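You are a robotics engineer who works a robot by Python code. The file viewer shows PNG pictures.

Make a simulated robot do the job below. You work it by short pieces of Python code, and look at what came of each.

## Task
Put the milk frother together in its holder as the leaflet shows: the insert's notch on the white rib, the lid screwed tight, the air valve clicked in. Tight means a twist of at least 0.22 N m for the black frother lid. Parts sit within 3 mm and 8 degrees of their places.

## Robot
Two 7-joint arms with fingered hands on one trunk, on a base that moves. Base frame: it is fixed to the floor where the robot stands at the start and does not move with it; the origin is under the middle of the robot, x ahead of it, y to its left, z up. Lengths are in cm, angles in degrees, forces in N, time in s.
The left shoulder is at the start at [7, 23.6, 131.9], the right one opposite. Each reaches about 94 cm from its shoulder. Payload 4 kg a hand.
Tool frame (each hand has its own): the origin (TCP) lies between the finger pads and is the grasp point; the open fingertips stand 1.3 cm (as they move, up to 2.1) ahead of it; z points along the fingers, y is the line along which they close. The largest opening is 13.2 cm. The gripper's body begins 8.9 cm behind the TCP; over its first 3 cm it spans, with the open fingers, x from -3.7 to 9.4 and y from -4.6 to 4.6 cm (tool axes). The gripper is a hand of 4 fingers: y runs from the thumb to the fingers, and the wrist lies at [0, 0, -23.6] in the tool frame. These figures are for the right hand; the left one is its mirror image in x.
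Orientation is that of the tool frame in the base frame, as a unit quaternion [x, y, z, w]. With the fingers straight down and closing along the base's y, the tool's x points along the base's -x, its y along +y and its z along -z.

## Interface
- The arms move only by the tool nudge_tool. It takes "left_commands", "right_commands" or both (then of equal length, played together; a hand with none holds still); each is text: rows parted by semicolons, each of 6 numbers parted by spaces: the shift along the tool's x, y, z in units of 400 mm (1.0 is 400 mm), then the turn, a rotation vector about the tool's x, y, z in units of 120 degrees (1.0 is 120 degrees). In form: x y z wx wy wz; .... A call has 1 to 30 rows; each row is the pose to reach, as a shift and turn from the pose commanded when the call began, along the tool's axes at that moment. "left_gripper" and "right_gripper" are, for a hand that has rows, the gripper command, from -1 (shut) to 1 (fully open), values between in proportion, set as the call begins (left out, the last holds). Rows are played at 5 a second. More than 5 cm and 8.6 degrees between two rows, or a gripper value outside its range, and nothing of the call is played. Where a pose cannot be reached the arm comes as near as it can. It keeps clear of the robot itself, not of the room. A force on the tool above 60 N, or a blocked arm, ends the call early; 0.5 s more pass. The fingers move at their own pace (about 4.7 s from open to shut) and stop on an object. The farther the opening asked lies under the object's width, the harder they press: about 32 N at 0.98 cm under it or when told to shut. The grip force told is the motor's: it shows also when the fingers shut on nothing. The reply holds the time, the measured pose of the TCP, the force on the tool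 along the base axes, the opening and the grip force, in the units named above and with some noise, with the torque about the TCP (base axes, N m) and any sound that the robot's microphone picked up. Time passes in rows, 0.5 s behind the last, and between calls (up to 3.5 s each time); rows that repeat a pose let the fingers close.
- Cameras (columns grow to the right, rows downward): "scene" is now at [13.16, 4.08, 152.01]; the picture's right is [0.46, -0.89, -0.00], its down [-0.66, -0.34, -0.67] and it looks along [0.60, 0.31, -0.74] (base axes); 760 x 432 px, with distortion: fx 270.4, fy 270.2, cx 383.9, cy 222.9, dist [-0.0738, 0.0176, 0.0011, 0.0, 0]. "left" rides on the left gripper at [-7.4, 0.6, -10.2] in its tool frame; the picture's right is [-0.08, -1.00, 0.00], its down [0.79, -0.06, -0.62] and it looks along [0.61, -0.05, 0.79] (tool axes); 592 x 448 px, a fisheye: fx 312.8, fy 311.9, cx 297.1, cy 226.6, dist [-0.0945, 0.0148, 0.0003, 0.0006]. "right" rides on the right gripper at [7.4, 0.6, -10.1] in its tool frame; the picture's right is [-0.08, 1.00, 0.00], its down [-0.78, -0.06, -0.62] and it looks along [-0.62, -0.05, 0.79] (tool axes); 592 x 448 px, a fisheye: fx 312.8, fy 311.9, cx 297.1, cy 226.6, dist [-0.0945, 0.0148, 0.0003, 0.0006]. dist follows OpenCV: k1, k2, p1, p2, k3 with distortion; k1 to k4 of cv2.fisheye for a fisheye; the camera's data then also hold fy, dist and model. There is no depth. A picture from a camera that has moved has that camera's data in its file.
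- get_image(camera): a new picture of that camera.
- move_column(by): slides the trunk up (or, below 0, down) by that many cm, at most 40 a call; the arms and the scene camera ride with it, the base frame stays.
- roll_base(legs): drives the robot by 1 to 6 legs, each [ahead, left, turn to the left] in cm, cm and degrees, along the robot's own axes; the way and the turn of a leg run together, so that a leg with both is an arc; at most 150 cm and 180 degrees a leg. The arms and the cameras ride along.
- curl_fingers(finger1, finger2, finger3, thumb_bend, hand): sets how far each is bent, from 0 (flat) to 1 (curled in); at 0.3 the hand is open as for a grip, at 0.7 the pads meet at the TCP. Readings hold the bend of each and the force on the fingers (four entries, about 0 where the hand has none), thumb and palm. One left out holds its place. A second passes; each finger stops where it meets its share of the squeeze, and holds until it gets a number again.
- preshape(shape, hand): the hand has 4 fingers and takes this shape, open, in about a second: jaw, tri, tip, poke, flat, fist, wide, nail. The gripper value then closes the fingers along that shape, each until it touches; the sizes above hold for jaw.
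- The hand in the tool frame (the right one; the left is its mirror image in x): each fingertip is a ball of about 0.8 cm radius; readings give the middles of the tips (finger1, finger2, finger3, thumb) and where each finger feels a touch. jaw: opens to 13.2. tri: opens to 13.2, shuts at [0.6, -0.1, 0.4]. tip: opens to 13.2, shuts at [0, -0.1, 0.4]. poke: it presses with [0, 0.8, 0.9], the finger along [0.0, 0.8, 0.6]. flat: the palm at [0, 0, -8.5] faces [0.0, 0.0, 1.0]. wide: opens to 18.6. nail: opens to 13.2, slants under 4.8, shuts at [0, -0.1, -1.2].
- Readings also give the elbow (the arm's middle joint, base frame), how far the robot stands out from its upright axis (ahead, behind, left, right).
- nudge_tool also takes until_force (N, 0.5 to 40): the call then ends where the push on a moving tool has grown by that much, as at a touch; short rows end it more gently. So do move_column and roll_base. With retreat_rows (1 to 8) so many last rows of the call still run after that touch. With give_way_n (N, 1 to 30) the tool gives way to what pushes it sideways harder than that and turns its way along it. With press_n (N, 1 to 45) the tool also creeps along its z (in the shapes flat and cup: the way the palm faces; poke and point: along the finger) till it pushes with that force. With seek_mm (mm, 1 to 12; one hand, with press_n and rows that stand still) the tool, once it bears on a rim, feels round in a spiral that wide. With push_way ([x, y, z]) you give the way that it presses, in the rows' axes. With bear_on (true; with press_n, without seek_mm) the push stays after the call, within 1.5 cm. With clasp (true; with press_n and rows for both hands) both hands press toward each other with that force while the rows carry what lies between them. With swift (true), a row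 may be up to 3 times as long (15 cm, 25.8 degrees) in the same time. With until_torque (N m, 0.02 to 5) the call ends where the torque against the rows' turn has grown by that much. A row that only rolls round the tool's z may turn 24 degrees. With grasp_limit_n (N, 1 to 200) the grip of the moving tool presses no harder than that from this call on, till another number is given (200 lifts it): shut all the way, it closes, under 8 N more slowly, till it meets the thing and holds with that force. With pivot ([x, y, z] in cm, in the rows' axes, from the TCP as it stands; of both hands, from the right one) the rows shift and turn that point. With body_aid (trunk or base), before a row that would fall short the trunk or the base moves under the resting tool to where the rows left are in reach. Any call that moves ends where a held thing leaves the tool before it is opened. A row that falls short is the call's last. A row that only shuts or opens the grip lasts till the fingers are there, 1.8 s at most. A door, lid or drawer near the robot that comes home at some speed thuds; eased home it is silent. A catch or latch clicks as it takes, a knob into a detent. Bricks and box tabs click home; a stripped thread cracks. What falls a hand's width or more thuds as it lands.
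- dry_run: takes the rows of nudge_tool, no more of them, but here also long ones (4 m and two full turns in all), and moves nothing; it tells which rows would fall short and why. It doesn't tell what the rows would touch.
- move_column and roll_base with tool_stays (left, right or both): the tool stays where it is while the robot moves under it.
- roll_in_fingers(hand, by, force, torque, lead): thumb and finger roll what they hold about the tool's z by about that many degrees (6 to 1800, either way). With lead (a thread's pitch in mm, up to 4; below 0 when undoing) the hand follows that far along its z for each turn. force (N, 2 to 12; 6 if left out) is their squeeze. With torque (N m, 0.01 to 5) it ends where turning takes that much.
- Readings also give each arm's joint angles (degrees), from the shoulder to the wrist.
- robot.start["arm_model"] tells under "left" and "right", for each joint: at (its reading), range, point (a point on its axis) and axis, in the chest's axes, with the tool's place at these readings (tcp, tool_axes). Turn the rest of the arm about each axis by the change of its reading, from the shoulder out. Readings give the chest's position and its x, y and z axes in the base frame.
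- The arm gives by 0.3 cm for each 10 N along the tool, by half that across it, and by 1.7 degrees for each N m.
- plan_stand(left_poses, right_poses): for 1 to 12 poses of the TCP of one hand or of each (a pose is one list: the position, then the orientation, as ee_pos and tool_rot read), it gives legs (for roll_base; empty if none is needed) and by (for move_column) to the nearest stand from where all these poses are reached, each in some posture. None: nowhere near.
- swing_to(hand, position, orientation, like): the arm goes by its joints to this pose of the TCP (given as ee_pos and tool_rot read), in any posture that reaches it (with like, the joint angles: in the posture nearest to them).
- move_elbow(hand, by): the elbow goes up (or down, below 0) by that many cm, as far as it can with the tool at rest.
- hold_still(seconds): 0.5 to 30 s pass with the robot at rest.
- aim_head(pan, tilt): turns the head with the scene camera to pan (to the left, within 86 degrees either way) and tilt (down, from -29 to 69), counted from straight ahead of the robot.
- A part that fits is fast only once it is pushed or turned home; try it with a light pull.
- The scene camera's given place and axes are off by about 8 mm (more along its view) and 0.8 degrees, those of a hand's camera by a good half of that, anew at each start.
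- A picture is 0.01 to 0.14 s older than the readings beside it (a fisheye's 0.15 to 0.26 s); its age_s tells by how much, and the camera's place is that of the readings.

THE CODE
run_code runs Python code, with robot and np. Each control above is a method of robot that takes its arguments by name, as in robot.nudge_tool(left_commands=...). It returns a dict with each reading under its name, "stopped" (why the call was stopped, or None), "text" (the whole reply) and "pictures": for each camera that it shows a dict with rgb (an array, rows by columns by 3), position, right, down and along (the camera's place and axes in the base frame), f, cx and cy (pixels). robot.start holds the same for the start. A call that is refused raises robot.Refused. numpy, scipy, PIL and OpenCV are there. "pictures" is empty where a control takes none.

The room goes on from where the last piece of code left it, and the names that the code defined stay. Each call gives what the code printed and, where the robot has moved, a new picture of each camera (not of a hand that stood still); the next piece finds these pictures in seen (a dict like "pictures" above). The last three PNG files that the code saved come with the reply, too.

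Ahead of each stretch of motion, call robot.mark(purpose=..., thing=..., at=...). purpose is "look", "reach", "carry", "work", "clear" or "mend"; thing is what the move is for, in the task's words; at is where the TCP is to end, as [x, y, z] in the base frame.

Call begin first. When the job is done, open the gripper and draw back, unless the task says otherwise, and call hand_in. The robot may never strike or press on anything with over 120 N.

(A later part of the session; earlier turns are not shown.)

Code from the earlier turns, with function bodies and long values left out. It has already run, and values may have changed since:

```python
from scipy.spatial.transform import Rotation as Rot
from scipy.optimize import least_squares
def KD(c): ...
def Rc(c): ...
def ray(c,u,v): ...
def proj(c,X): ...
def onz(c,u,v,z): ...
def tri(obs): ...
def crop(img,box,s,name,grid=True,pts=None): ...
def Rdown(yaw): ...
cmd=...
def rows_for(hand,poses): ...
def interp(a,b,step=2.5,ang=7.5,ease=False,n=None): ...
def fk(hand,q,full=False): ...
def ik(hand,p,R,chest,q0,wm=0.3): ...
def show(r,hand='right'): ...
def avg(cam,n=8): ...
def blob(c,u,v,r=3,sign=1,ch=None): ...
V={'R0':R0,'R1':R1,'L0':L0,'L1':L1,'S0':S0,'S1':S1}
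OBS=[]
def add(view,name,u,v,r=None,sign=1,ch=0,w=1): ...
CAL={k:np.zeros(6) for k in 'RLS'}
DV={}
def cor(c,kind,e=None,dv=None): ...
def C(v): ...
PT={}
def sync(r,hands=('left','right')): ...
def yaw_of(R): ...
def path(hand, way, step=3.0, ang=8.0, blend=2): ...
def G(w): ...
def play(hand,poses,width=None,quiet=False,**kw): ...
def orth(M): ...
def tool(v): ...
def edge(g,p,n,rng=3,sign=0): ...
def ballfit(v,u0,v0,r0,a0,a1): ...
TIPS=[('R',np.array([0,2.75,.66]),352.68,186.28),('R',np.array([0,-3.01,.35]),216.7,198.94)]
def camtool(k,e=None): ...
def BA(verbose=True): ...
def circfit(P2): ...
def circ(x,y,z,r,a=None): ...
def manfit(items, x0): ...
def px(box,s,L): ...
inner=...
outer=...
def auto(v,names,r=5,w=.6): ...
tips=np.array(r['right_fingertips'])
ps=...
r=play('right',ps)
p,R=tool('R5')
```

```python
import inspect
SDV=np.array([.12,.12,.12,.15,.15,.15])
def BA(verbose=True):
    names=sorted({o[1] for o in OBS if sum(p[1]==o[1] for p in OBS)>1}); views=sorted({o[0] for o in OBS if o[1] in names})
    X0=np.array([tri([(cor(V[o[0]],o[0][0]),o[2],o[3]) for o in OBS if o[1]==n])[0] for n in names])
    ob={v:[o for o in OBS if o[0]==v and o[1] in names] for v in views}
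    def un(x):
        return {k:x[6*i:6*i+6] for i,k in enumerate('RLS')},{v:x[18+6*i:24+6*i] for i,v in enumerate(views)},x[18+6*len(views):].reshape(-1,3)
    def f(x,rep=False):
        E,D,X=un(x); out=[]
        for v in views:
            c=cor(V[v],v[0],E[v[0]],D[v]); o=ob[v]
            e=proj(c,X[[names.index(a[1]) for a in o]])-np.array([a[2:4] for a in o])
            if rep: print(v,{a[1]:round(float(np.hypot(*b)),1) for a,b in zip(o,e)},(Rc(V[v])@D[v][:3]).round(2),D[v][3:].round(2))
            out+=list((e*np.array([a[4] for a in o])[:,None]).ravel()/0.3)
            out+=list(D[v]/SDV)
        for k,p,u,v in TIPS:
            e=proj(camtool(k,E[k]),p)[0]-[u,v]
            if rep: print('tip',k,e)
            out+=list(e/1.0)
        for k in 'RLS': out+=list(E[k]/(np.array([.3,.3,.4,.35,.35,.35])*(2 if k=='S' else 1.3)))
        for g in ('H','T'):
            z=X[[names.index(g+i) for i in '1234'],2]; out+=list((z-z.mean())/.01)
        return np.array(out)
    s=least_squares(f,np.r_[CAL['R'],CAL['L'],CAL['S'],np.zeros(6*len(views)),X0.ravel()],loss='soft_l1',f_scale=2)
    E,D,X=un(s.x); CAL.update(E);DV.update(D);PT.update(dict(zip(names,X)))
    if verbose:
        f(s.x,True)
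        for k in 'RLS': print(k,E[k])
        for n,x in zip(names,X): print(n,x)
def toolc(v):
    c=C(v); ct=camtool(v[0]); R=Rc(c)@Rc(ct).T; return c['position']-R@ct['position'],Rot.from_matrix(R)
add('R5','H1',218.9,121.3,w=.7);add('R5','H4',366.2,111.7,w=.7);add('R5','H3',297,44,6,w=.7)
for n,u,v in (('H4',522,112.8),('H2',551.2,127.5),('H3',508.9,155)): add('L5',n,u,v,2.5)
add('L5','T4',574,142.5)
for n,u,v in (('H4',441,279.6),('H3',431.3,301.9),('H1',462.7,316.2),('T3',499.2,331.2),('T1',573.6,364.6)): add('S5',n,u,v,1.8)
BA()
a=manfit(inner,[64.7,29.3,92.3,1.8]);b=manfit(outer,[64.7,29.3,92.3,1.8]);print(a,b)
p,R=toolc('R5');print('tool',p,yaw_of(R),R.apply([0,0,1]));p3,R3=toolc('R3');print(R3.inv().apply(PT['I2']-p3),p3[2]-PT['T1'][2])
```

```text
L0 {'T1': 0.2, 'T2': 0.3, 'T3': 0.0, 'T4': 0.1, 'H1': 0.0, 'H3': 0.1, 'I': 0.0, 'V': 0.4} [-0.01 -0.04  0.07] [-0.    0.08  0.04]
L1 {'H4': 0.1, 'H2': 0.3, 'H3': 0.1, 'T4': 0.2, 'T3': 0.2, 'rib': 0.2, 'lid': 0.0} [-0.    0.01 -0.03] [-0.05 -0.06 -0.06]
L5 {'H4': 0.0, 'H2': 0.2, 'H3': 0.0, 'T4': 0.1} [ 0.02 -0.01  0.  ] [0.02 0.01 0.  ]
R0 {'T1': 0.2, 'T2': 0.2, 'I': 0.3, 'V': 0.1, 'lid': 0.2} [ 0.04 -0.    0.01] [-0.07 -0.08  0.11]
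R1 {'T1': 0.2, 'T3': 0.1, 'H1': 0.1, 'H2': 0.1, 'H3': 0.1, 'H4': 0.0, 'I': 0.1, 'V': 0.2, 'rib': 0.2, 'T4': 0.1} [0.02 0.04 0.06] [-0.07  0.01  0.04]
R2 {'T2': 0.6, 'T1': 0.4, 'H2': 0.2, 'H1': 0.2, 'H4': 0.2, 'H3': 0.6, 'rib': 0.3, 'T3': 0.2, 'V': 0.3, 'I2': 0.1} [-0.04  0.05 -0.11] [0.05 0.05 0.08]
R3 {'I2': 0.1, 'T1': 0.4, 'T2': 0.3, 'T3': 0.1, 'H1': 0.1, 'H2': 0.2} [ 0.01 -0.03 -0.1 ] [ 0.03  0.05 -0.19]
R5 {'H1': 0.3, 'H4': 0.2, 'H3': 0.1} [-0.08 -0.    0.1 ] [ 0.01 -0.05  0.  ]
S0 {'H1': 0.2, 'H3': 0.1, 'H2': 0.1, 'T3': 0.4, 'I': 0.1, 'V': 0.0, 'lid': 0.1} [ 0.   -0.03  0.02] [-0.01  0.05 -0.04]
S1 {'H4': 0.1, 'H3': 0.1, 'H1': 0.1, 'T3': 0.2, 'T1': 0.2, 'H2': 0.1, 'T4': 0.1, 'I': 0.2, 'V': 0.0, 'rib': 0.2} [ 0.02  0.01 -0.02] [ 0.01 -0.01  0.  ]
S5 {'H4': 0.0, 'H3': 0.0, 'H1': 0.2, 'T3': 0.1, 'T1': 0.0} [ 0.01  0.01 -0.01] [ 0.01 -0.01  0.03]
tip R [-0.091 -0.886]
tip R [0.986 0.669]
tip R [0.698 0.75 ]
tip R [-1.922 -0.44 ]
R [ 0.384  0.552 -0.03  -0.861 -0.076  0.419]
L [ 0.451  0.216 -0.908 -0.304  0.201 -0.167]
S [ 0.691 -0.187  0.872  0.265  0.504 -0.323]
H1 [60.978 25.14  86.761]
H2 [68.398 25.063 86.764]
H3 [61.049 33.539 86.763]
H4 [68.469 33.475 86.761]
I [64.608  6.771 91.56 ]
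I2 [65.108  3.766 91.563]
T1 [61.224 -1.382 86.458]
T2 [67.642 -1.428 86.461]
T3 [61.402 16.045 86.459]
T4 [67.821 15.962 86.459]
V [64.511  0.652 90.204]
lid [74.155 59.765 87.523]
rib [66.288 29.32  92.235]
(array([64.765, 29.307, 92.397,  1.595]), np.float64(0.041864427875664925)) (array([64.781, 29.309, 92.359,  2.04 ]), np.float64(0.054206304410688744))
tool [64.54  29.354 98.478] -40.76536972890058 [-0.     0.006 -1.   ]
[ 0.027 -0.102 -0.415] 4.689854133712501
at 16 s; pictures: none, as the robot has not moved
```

```python
def lin(img): return (np.clip(img,0,255)/255.)**2.2*255
def arc(c,g,x,y,z,r,angs,sign=0,rng=3,minmag=1.0):
    E=[];W=[]
    for a in angs:
        q=proj(c,np.r_[circ(x,y,z,r,[a]),circ(x,y,z,r,[a+1]),circ(x,y,z,r+.1,[a])]); t=q[1]-q[0]; n=np.array([t[1],-t[0]]);n/=np.linalg.norm(n)
        if n@(q[2]-q[0])<0:n=-n
        e,s,ok=edge(g,q[0],n,rng,sign)
        if ok and s>minmag: E.append(e);W.append(onz(c,*e,z))
    return np.array(E),np.array(W)
def cfix(W,r):
    s=least_squares(lambda x:np.hypot(*(W[:,:2]-x).T)-r,W[:,:2].mean(0)*0+circfit(W)[0][:2],loss='soft_l1',f_scale=.02); return s.x,np.std(s.fun)
def circfit(P2):
    P2=np.array(P2)[:,:2]; m=P2.mean(0); Q=P2-m; k=np.linalg.lstsq(np.c_[2*Q,np.ones(len(Q))],(Q**2).sum(1),rcond=None)[0]
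    s=least_squares(lambda x:np.hypot(*(P2-x[:2]).T)-x[2],np.r_[k[:2]+m,np.sqrt(k[2]+k[0]**2+k[1]**2)],loss='soft_l1',f_scale=.02); return s.x,np.std(s.fun)
c=C('R5'); g=lin(V['R5']['rgb']); zb=p[2]-4.85
print('top',onz(c,*blob(V['R5'],286.2,205.6,7,-1),p[2]+.415))
E1,W1=arc(c,g[...,1],64.55,29.3,zb,1.65,np.r_[60:205:5],-1,4); print('disc',circfit(W1),cfix(W1,1.6),cfix(W1,1.65))
E2,W2=arc(c,g[...,0],64.77,29.3,92.33,1.7,np.r_[70:175:5],1,3); print('rim in',circfit(W2),cfix(W2,1.7),cfix(W2,1.75))
print(np.hypot(*(W2[:,:2]-[64.77,29.31]).T))
E3,W3=arc(C('R2'),lin(V['R2']['rgb'])[...,0]-lin(V['R2']['rgb'])[...,2],65.11,3.77,86.9,1.65,np.r_[150:365:5],-1,4,.3); print('disc R2',circfit(W3),np.hypot(*(W3[:,:2]-PT['I2'][:2]).T))
g1=lin(V['R1']['rgb'])[...,0]
E4,W4=arc(C('R1'),g1,64.77,29.3,92.33,1.7,np.r_[30:330:10],1,2.5); print('rim R1',circfit(W4))
crop(V['R5']['rgb']*1.3,(235,85,345,225),8,'a.png',pts=list(E1)+list(E2))
x=circfit(W1)[0]
crop(V['L5']['rgb'],(530,135,592,195),15,'b.png',pts=proj(C('L5'),circ(x[0],x[1],zb,x[2])))
crop(V['S5']['rgb'],(435,265,480,305),20,'c.png',pts=proj(C('S5'),circ(x[0],x[1],zb,x[2])))
```

```text
top [64.569 29.271 98.893]
disc (array([64.626, 28.997,  1.725]), np.float64(0.005743365290338571)) (array([64.512, 29.064]), np.float64(0.023623005339854106)) (array([64.559, 29.043]), np.float64(0.014147156861361518))
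rim in (array([64.751, 29.277,  1.702]), np.float64(0.0050726572753397444)) (array([64.75, 29.28]), np.float64(0.0050833774608649305)) (array([64.778, 29.23 ]), np.float64(0.007910648848000424))
[1.662 1.667 1.667 1.672 1.672 1.672 1.672 1.672 1.672 1.679 1.673 1.692
 1.692 1.699 1.706 1.7   1.695 1.702 1.703 1.709 1.722]
disc R2 (array([65.129,  3.876,  1.681]), np.float64(0.08595815639385042)) [1.706 1.692 1.686 1.679 1.66  1.654 1.654 1.641 1.647 1.653 1.652 1.658
 1.646 1.615 1.608 1.589 1.569 1.562 1.561 1.561 1.547 1.877 1.877 1.891
 1.541 1.549 1.569 1.59  1.597 1.604 1.617 1.637 1.637 1.644 1.657 1.67
 1.708 1.74  1.74 ]
rim R1 (array([64.847, 29.331,  1.687]), np.float64(0.06595962716551847))
at 16 s; pictures: a.png, b.png, c.png
```

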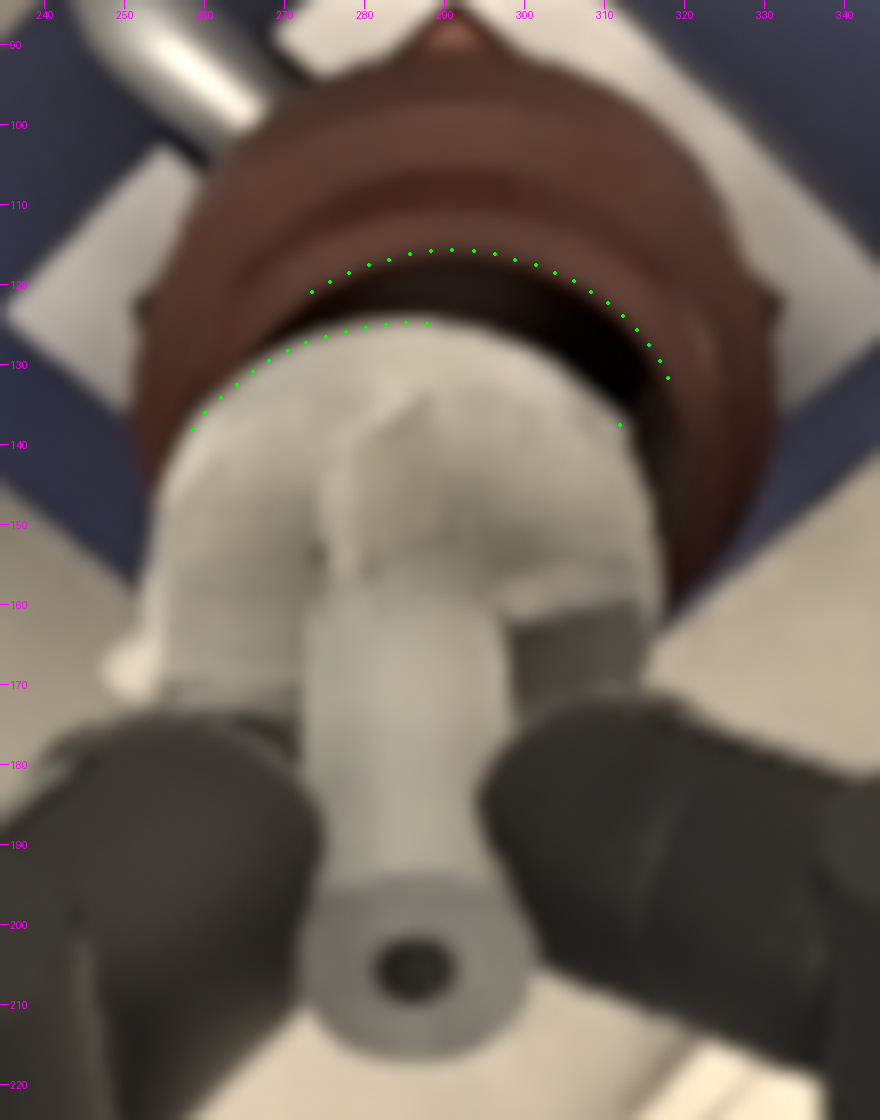

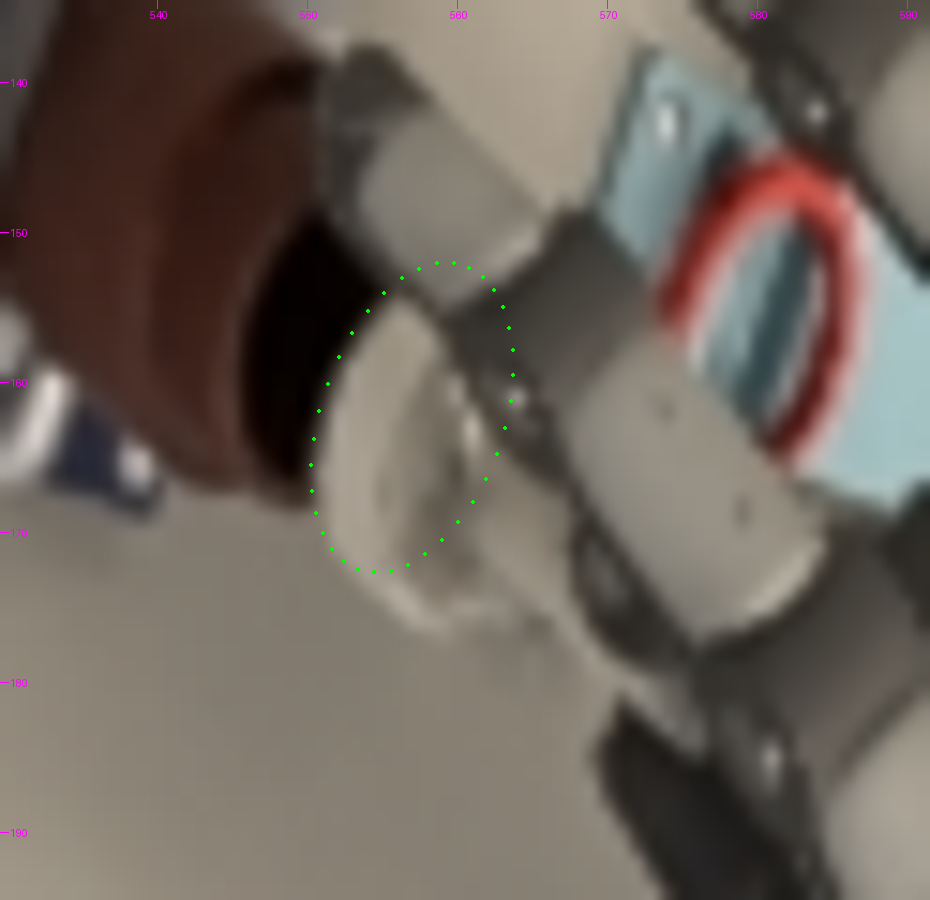

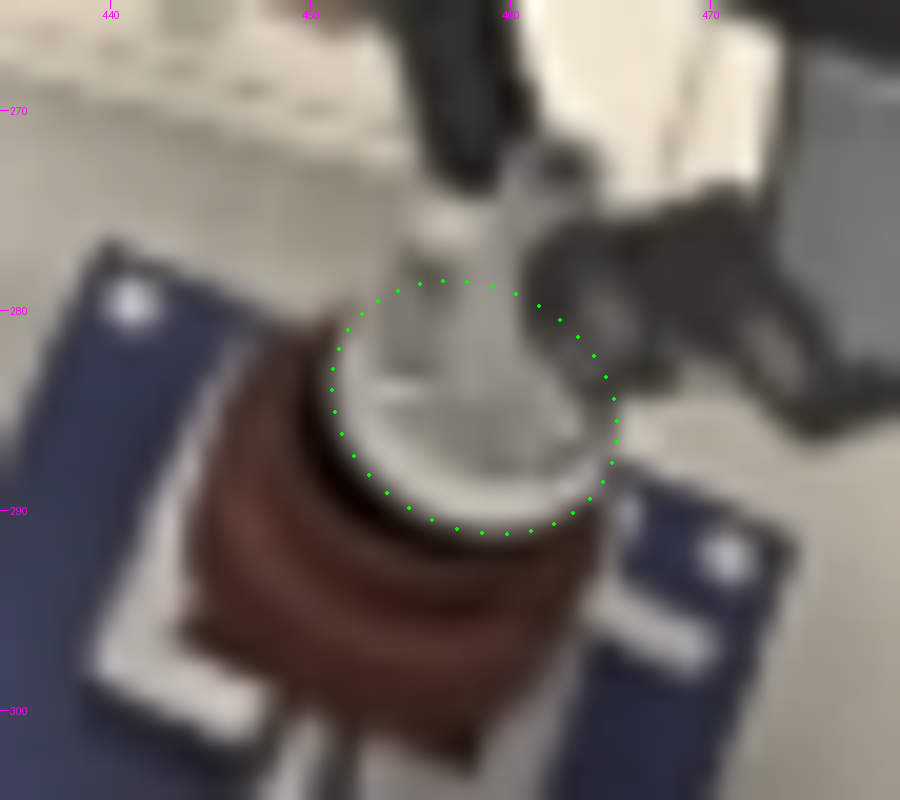

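```python
E1,W1=arc(c,g[...,1],64.53,29.05,zb,1.6,np.r_[60:215:5],-1,3); print('disc',circfit(W1),cfix(W1,1.6),cfix(W1,1.55))
E2,W2=arc(c,g[...,0],64.75,29.28,92.33,1.7,np.r_[55:190:5],1,3); print('rim in',circfit(W2),cfix(W2,1.7))
EL,WL=arc(C('L5'),lin(V['L5']['rgb'])[...,1],64.53,29.05,zb,1.6,np.r_[20:150:8],-1,2); print('disc L',circfit(WL),cfix(WL,1.6))
ES,WS=arc(C('S5'),lin(V['S5']['rgb'])[...,1],64.53,29.05,zb,1.6,np.r_[100:260:8],-1,2); print('disc S',circfit(WS),cfix(WS,1.6))
for v in ('R3','R4'):
    cc=cor(V[v],'R',dv=DV['R3']); gg=lin(V[v]['rgb']); E,W=arc(cc,gg[...,0]-.7*gg[...,2],65.11,3.77,86.3,1.6,np.r_[185:225:5,295:360:5],-1,3,.2); print(v,circfit(W),cfix(W,1.6))
    crop(V[v]['rgb']*1.5,(245,115,330,225),9,v+'.png',pts=E)
crop(V['R5']['rgb']*1.3,(245,115,330,225),9,'a.png',pts=list(E1))
```

```text
disc (array([64.572, 29.012,  1.671]), np.float64(0.01385161560084093)) (array([64.513, 29.073]), np.float64(0.02468335794353335)) (array([64.473, 29.115]), np.float64(0.03740733080551801))
rim in (array([64.743, 29.28 ,  1.695]), np.float64(0.006687461555105446)) (array([64.746, 29.276]), np.float64(0.006732535479126404))
disc L (array([64.541, 28.945,  1.557]), np.float64(0.029811942524931506)) (array([64.546, 28.895]), np.float64(0.03184209128547581))
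disc S (array([64.697, 29.003,  1.664]), np.float64(0.014157097625449372)) (array([64.619, 29.013]), np.float64(0.02226447995325489))
R3 (array([65.109,  4.093,  1.712]), np.float64(0.0427706365583112)) (array([65.104,  3.87 ]), np.float64(0.0542442066077694))
R4 (array([65.163,  3.883,  1.567]), np.float64(0.03685312994263772)) (array([65.171,  3.935]), np.float64(0.037598563294930436))
at 16 s; pictures: R3.png, R4.png, a.png
```

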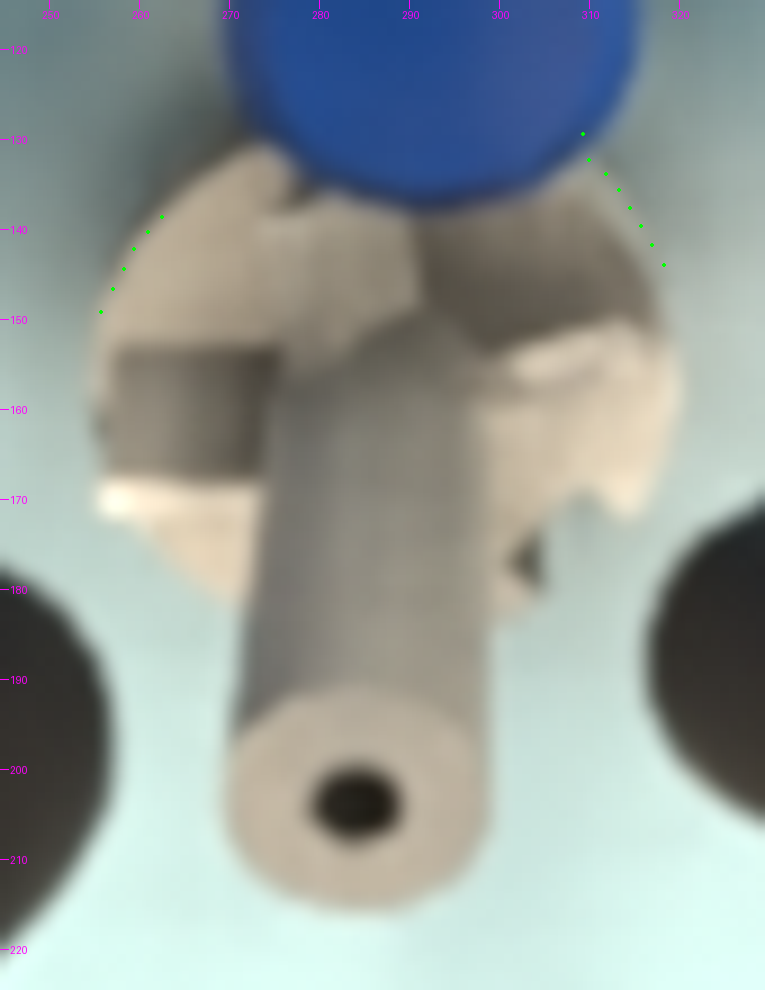

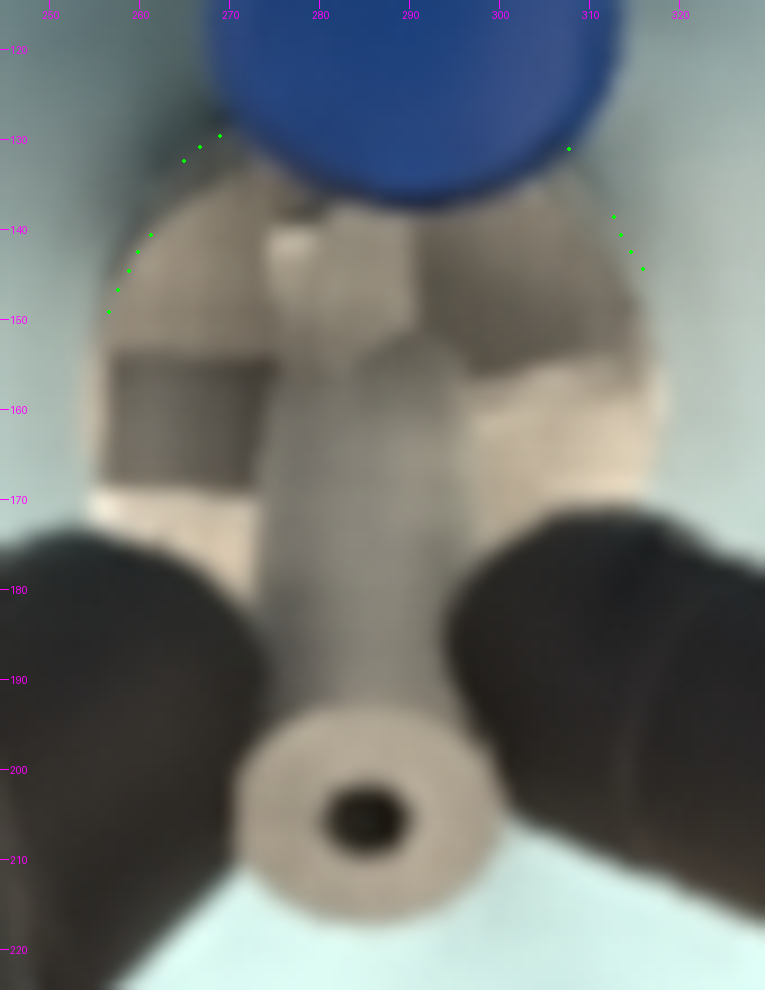

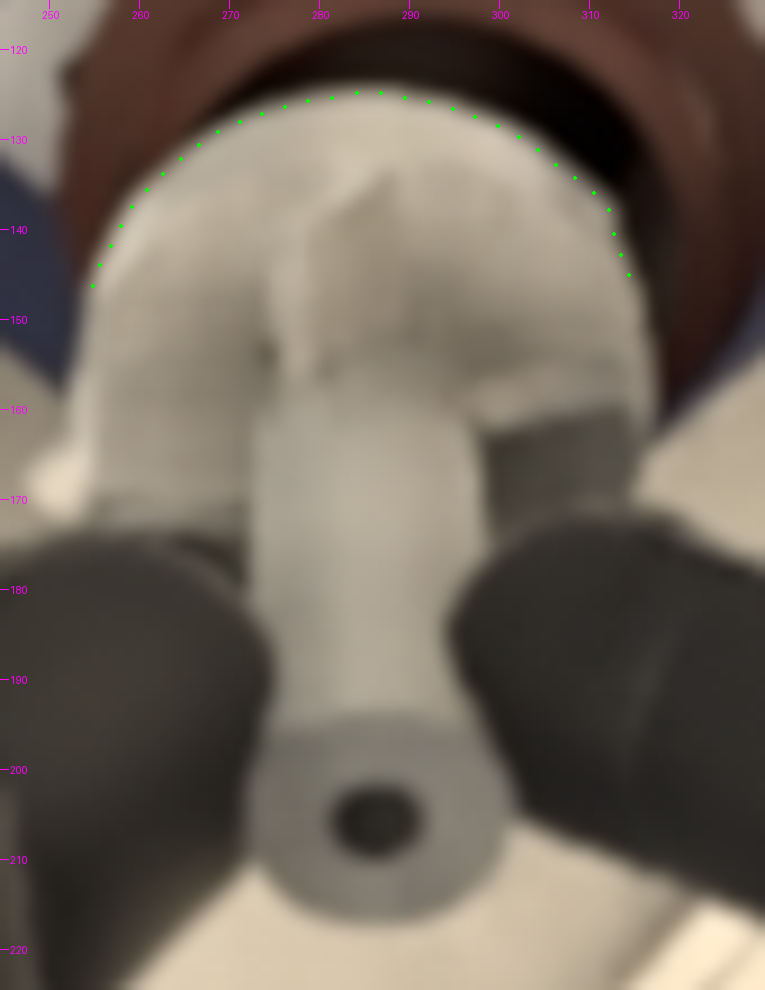

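```python
def rel(hand,d=(0,0,0),rv=(0,0,0),about=None):
    p0,R0_=cmd[hand]; Q=Rot.from_rotvec(np.array(rv,float),degrees=True)
    o=np.zeros(3) if about is None else np.array(about,float)   # pivot relative to TCP, base axes
    return (p0+np.array(d)+o-Q.apply(o),Q*R0_)
ax=np.array([.05,.2,5.2]);ax/=np.linalg.norm(ax); rv=np.degrees(np.cross(ax,[0,0,1]))+[0,0,1.5]; print(rv)
tgt=rel('right',(0.23,0.21,-1.0),rv,about=(-0.02,-0.28,-4.8))
r=play('right',interp(cmd['right'],tgt,n=3))
```

```text
[ 2.202 -0.55   1.5  ]
t 16.7 stopped None
  ee_pos [64.81, 29.44, 97.38]
  tool_rot [0.337, 0.941, 0.018, -0.003]
  ft_force [-0.2, 0.3, -0.2]
  ft_torque [0.01, -0.01, 0.02]
  width 0.81
  grasp_force 9.3
  finger forces [0.0, 7.9, 0.0, 0.0, 8.0, 0.0]
  fingertips [[2.28, 7.75, 0.37], [-0.02, 1.01, 0.47], [-2.33, 7.82, 0.39], [-0.01, -1.28, 0.32]]
  joint angles [101.5, 5.6, -111.6, 88.7, -67.4, 11.5, 123.0]
  chest [13.5, 27.06, 131.91] [13.07, 26.62, -0.0]
  yaw -39.42 z axis [  0.372   2.058 -57.262]
  * right_touch [None, [-0.23, 0.45, 0.49], None, [-0.09, -0.58, 0.28]]
  * right joints allow a turn about the tool's z of [50.0, -310.0]
at 17 s; pictures: scene, right
```

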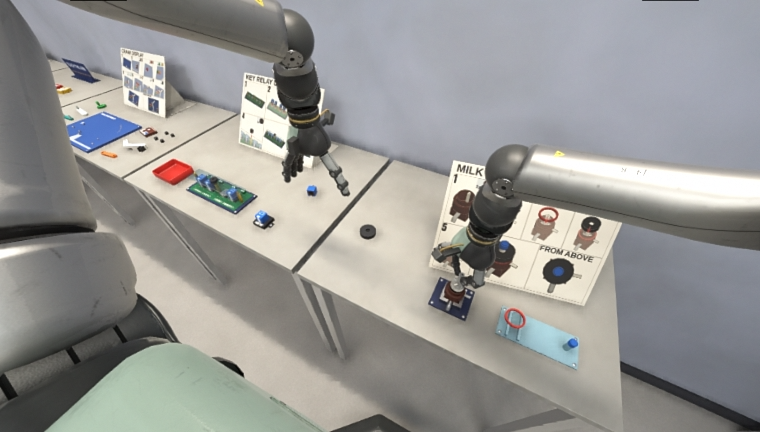

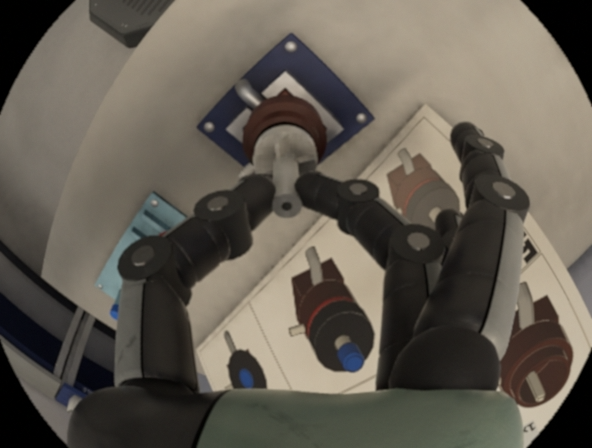

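```python
def locate(v,names=('H1','H2','H3','H4'),dv0=None,show_=True):
    # fix this view's pose from the screws (points and mounts held)
    DV[v]=np.zeros(6) if dv0 is None else dv0.copy()
    auto(v,names)
    o=[a for a in OBS if a[0]==v]
    f=lambda x:np.r_[(proj(cor(V[v],v[0],dv=x),[PT[a[1]] for a in o])-np.array([a[2:4] for a in o])).ravel()/.35,x/SDV]
    s=least_squares(f,DV[v],loss='soft_l1',f_scale=2); DV[v]=s.x
    if show_: print(v,'shift',Rc(V[v])@s.x[:3],s.x[3:],'res',s.fun[:-6]*.35)
V['R6']=avg('right',12); V['L6']=avg('left',8); V['S6']=avg('scene',3)
print([blob(V['R5'],*u,6,1,0) for u in ((218.9,121.3),(366.2,111.7))])
locate('R6',('H1','H3','H4'),DV['R5']); locate('L6',('H3','H4'),DV['L5']); locate('S6',('H1','H3','H4'),DV['S5'])
p,R=toolc('R6'); print('tool',p,yaw_of(R),R.apply([0,0,1]),tool('R6')[0]-tool('R5')[0])
c=C('R6'); g=lin(V['R6']['rgb']); zb=p[2]-4.75
print('top',onz(c,*blob(V['R6'],286.2,205.6,7,-1),p[2]+.415))
E1,W1=arc(c,g[...,1],64.75,29.28,zb,1.62,np.r_[60:215:5],-1,3); print('disc',circfit(W1),cfix(W1,1.62))
E2,W2=arc(c,g[...,0],64.75,29.28,91.15,2.38,np.r_[60:215:5],-1,2,.3); print('shoulder',circfit(W2),cfix(W2,2.38))
print('sh5',cfix(arc(C('R5'),lin(V['R5']['rgb'])[...,0],64.75,29.28,91.15,2.38,np.r_[60:215:5],-1,2,.3)[1],2.38))
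crop(V['R6']['rgb']*1.3,(230,90,345,225),8,'a.png',pts=proj(c,circ(64.745,29.28,92.33,1.7)))
crop(V['L6']['rgb'],(520,125,592,195),13,'b.png')
crop(V['S6']['rgb'],(435,265,480,305),20,'c.png')
```

```text
[(np.float64(218.9496985284817), np.float64(120.81790082414108)), (np.float64(366.2590750558159), np.float64(111.1740121513384))]
R6 shift [-0.1   -0.015  0.137] [ 0.004 -0.039 -0.022] res [-0.088  0.061 -0.051 -0.155  0.094  0.085]
L6 shift [-0.051 -0.011  0.028] [-0.056 -0.005  0.057] res [-0.045  0.064  0.044  0.009]
moved S6 H4 441.28812194205835 279.65485483480694 441.8852528686783 275.6778580535486
S6 shift [ 0.005  0.007 -0.029] [-0.054 -0.047 -0.028] res [ 0.179 -0.413  0.185 -0.272 -0.472  3.692]
tool [64.765 29.477 97.676] -39.392302926830006 [ 0.006  0.037 -0.999] [ 0.242  0.133 -0.837]
top [64.791 29.382 98.091]
disc (array([64.791, 29.311,  1.65 ]), np.float64(0.005314224130897619)) (array([64.764, 29.337]), np.float64(0.0105341535740611))
shoulder (array([64.655, 29.382,  2.353]), np.float64(0.024458832563396937)) (array([64.678, 29.363]), np.float64(0.02657148716642624))
sh5 (array([64.692, 29.392]), np.float64(0.010905639693761694))
at 17 s; pictures: a.png, b.png, c.png
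```

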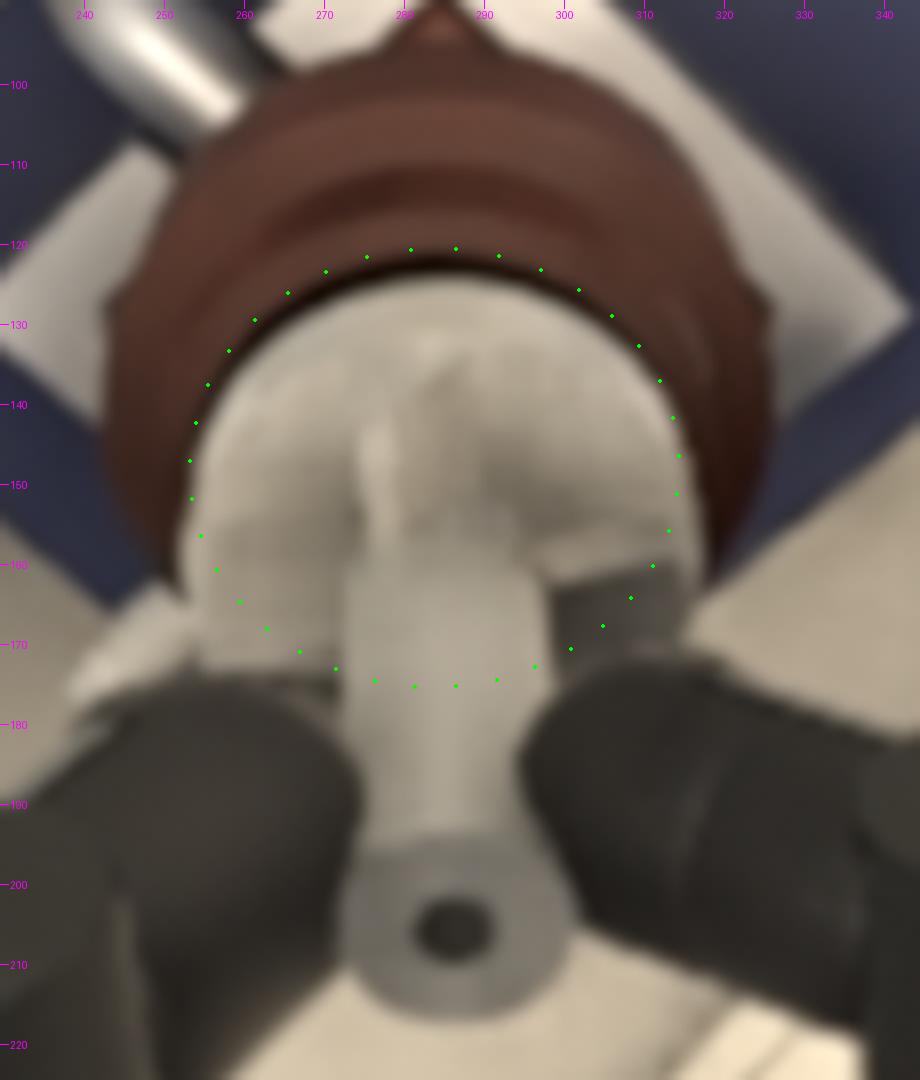

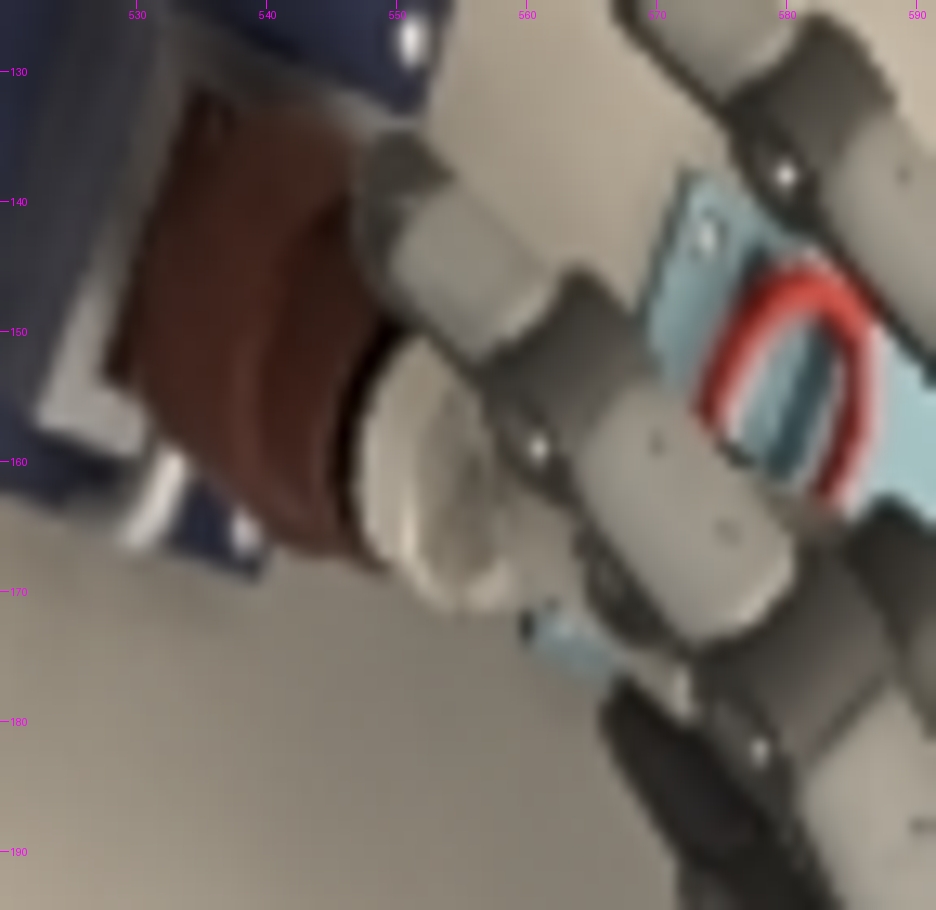

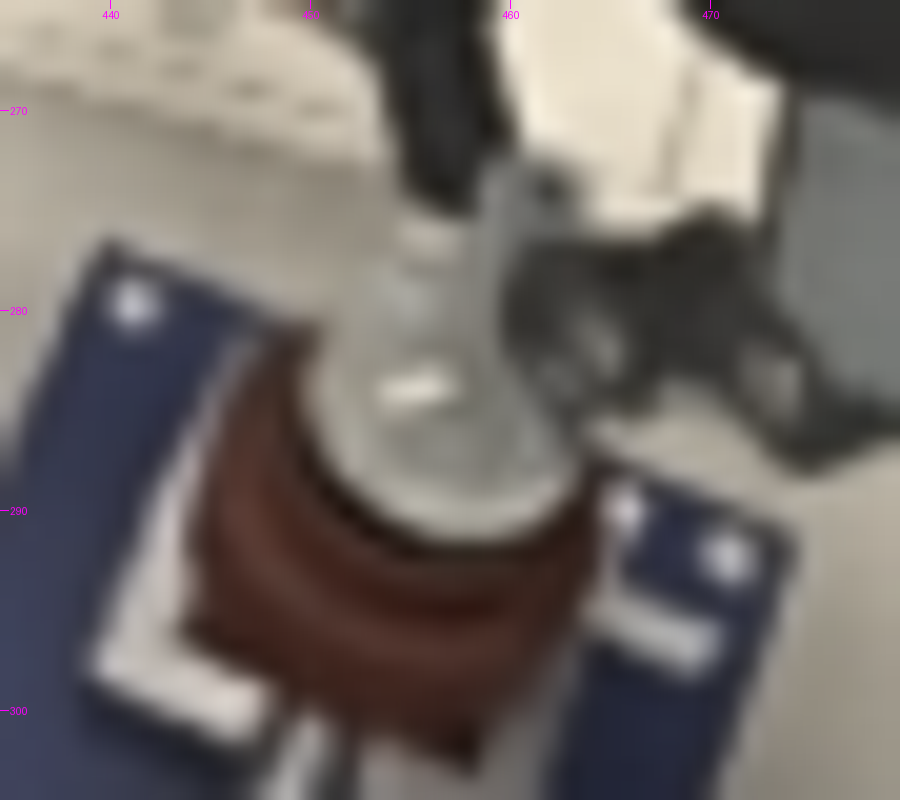

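```python
OBS[:]=[o for o in OBS if o[0] not in('S6','L6')]
robot.mark(purpose='carry',thing='insert',at=[64.8,29.4,93.9])
a=rel('right',(-.04,-.05,-.25)); b=rel('right',(-.04,-.05,-3.9))
ps=[a]+interp(a,b,step=.3)
cmd_before=cmd['right']
r=play('right',ps,until_force=2.5); print(r['text'][-400:])
```

```text
t 17.9 stopped stopped in row 4 (right hand): the force on the tool changed by as much as was asked; the commanded pose now lies on the row's line, as far along as the tool got
  ee_pos [64.79, 29.27, 96.81]
  tool_rot [0.337, 0.941, 0.018, -0.003]
  ft_force [-0.3, 0.2, 2.0]
  ft_torque [-0.03, 0.0, 0.02]
  width 0.82
  grasp_force 8.8
  finger forces [0.0, 8.1, 0.0, 0.0, 8.7, 0.1]
  fingertips [[2.28, 7.75, 0.37], [-0.02, 1.01, 0.47], [-2.33, 7.82, 0.39], [-0.01, -1.28, 0.32]]
  joint angles [101.0, 5.5, -111.8, 88.6, -67.2, 11.0, 122.9]
  chest [13.49, 27.06, 131.91] [13.07, 26.62, -0.0]
  yaw -39.42 z axis [  0.372   2.058 -57.262]
  * right_touch [None, [-0.26, 0.51, 0.48], None, [-0.12, -0.66, 0.3]]
  * right joints allow a turn about the tool's z of [50.0, -310.0]
  * stopped in row 4 (right hand) the force on the tool changed by as much as was asked; the commanded pose now lies on the row's line, as far along as the tool got
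 14.2]
robot x, y, heading: [13.07, 26.62, -0.0]
stands out: [61.8, 28.8, 53.3, 30.8]
chest position: [13.49, 27.06, 131.91]
chest axes: [[1.0, 0.0012, -0.0037], [-0.0012, 1.0, -0.0014], [0.0037, 0.0014, 1.0]]
head pan, tilt: [27.2, 47.8]
stopped in row 4 (right hand): the force on the tool changed by as much as was asked; the commanded pose now lies on the row's line, as far along as the tool got
at 18 s; pictures: scene, right
```

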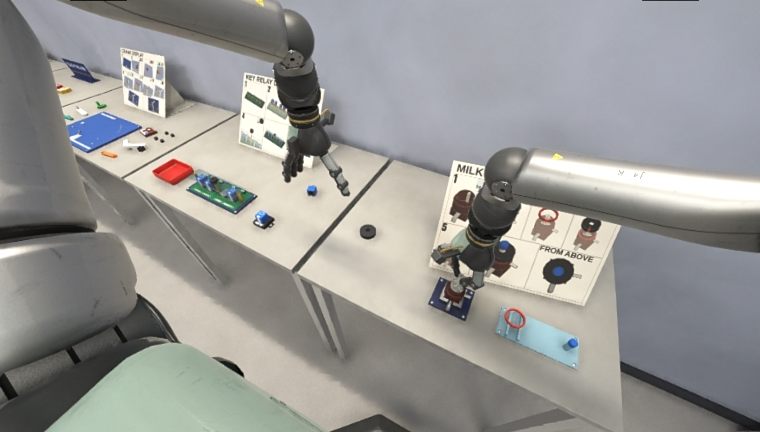

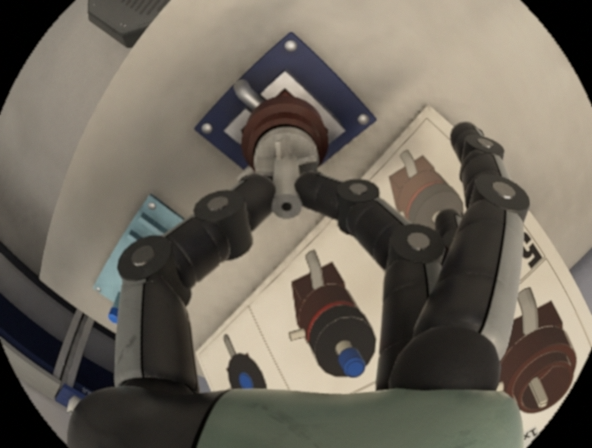

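```python
V['R7']=avg('right',14); V['L7']=avg('left',10); V['S7']=avg('scene',3)
locate('R7',('H1','H3','H4'),DV['R6'])
p,R=toolc('R7'); print('tool',p,yaw_of(R),R.apply([0,0,1]),tool('R7')[0]-tool('R6')[0])
c=C('R7'); g=lin(V['R7']['rgb']); zb=p[2]-4.75
print('top',blob(V['R7'],286.2,205.6,7,-1),blob(V['R6'],286.2,205.6,7,-1),onz(c,*blob(V['R7'],286.2,205.6,7,-1),p[2]+.415))
E1,W1=arc(c,g[...,1],64.8,29.25,zb,1.62,np.r_[60:215:5],-1,3); print('disc',circfit(W1),cfix(W1,1.62))
crop(V['R7']['rgb']*1.3,(230,90,345,225),8,'a.png',pts=list(proj(c,circ(64.745,29.28,92.33,1.7)))+list(proj(c,PT['rib'])))
crop(V['L7']['rgb'],(520,125,592,195),13,'b.png')
crop(V['S7']['rgb'],(435,265,480,305),20,'c.png')
```

```text
R7 shift [ 0.018 -0.046  0.163] [-0.051 -0.017 -0.021] res [-0.104  0.166  0.059 -0.162  0.031  0.047]
tool [64.837 29.423 97.07 ] -39.35638845738682 [ 0.007  0.037 -0.999] [-0.057 -0.019 -0.639]
top (np.float64(285.9892662831106), np.float64(206.24701680609292)) (np.float64(286.0988372745446), np.float64(205.8239383898184)) [64.874 29.311 97.485]
disc (array([64.972, 29.231,  1.639]), np.float64(0.007240971272463694)) (array([64.955, 29.246]), np.float64(0.008982262987776114))
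at 18 s; pictures: a.png, b.png, c.png
```

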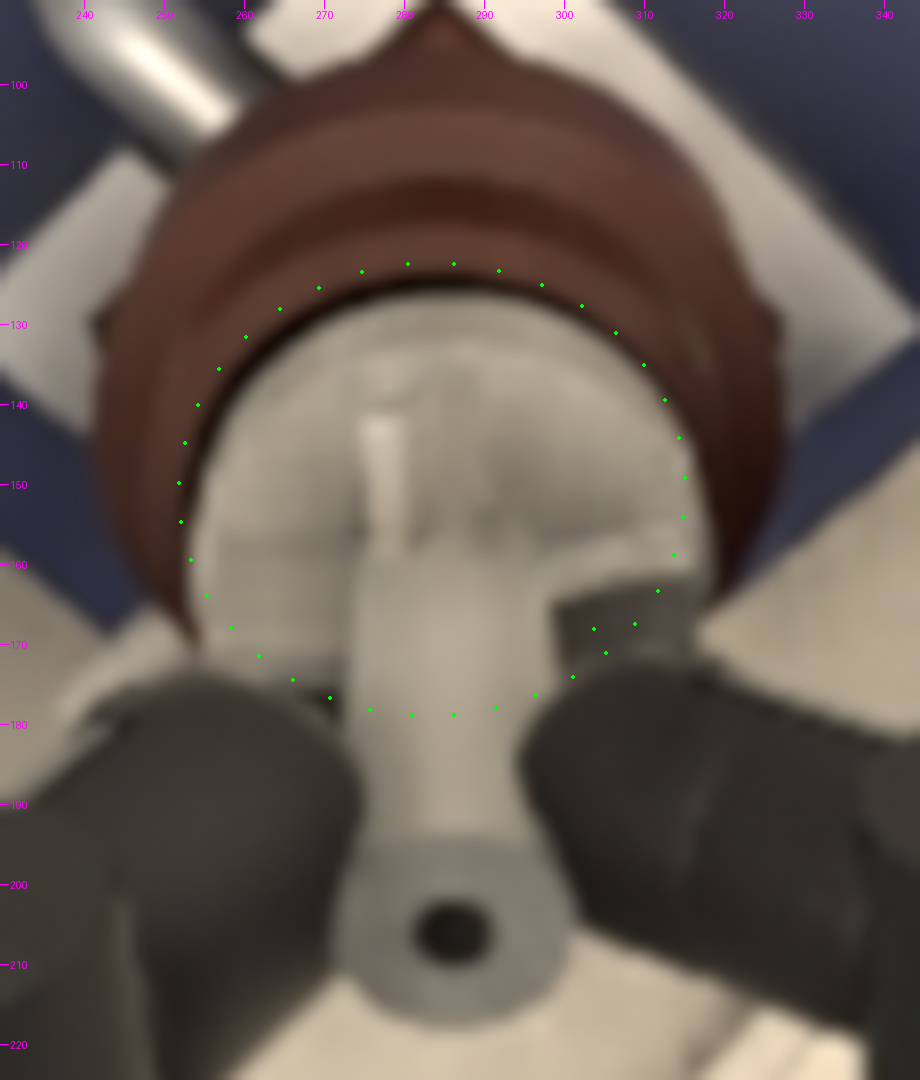

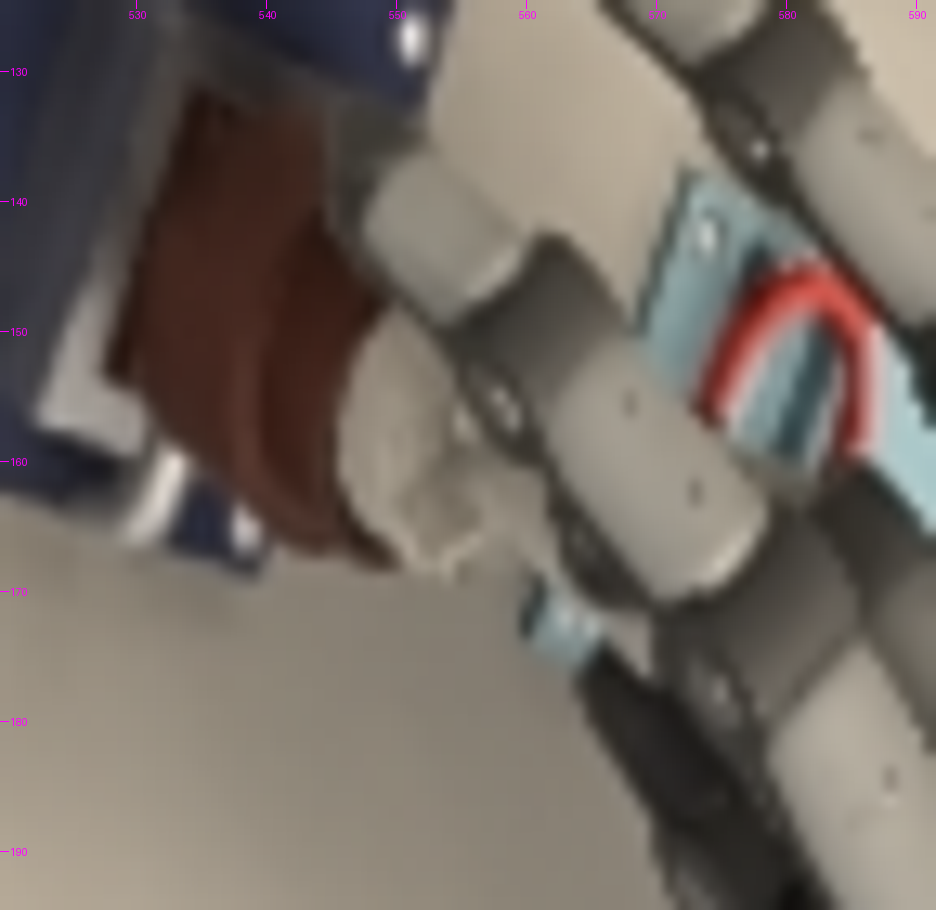

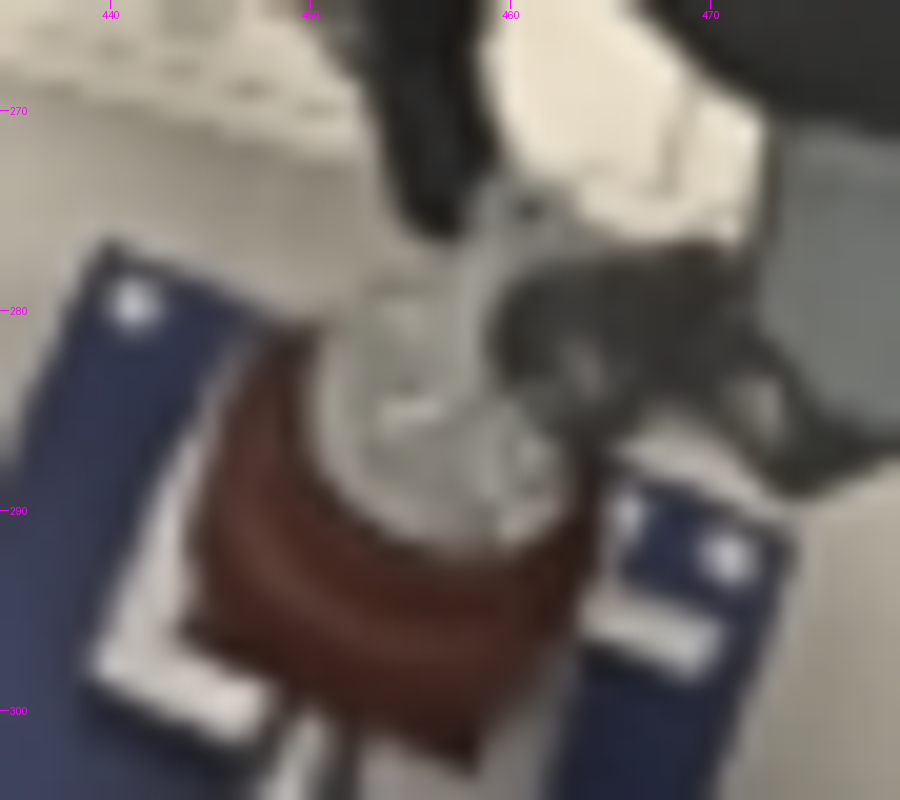

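```python
cmd['right']=(cmd['right'][0],cmd_before[1])
a0=rel('right',(-.12,0.01,.12)); a=rel('right',(-.25,.03,.08)); b=rel('right',(-.27,.03,-3.3))
ps=[a0,a]+interp(a,b,step=.25)
r=play('right',ps,until_force=2.5)
```

```text
t 19.4 stopped stopped in row 5 (right hand): the force on the tool changed by as much as was asked; the commanded pose now lies on the row's line, as far along as the tool got
  ee_pos [64.65, 29.38, 96.87]
  tool_rot [0.338, 0.941, 0.019, -0.001]
  ft_force [0.2, 0.2, 1.1]
  ft_torque [-0.03, 0.0, 0.03]
  width 0.87
  grasp_force 9.2
  finger forces [0.1, 7.8, 0.1, 0.0, 7.4, 0.0]
  fingertips [[2.28, 7.75, 0.37], [0.01, 1.07, 0.53], [-2.33, 7.82, 0.39], [-0.01, -1.28, 0.32]]
  joint angles [100.8, 5.7, -111.6, 89.0, -67.3, 10.7, 123.1]
  chest [13.5, 27.07, 131.91] [13.08, 26.63, -0.0]
  yaw -39.53 z axis [  0.628   2.087 -57.259]
  * right_touch [None, [-0.19, 0.55, 0.46], None, [-0.2, -0.53, 0.28]]
  * right joints allow a turn about the tool's z of [50.0, -310.0]
  * stopped in row 5 (right hand) the force on the tool changed by as much as was asked; the commanded pose now lies on the row's line, as far along as the tool got
at 19 s; pictures: scene
```

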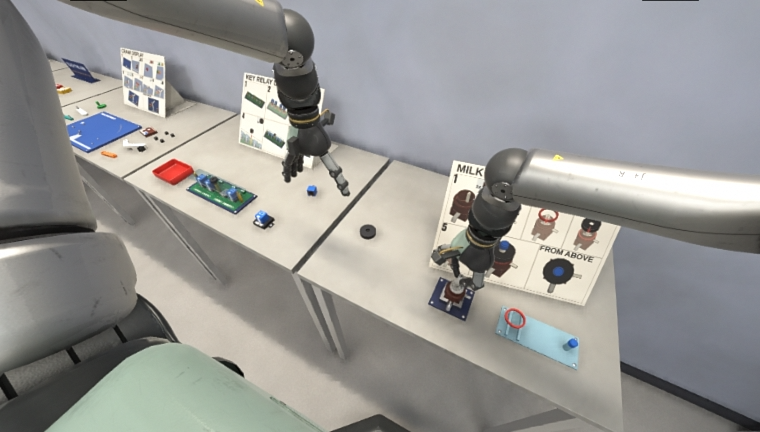

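```python
V['R8']=avg('right',14); V['L8']=avg('left',10); V['S8']=avg('scene',3)
locate('R8',('H1','H3','H4'),DV['R6'])
p,R=toolc('R8'); print('tool',p,yaw_of(R),R.apply([0,0,1]),tool('R8')[0]-tool('R7')[0])
c=C('R8'); g=lin(V['R8']['rgb']); zb=p[2]-4.75
print('top',blob(V['R8'],286.2,205.6,7,-1),onz(c,*blob(V['R8'],286.2,205.6,7,-1),p[2]+.415))
try:
    E1,W1=arc(c,g[...,1],64.78,29.27,zb,1.62,np.r_[60:215:5],-1,3); print('disc',circfit(W1),cfix(W1,1.62))
except Exception as e: print(e)
crop(V['R8']['rgb']*1.3,(225,90,350,225),8,'a.png',pts=list(proj(c,circ(64.745,29.28,92.33,1.7)))+list(proj(c,PT['rib'])))
crop(V['L8']['rgb'],(520,125,592,195),13,'b.png')
crop(V['S8']['rgb'],(435,265,480,305),20,'c.png')
```

```text
R8 shift [ 0.051 -0.022  0.052] [-0.04  -0.001  0.006] res [-0.005  0.098  0.075 -0.119 -0.064  0.057]
tool [64.679 29.387 97.034] -39.35558145964761 [ 0.007  0.038 -0.999] [-0.192 -0.064  0.076]
top (np.float64(288.2618959078161), np.float64(206.6480893096533)) [64.793 29.323 97.449]
disc (array([64.628, 29.193,  1.649]), np.float64(0.008234828828643952)) (array([64.617, 29.225]), np.float64(0.009173518264068661))
at 19 s; pictures: a.png, b.png, c.png
```

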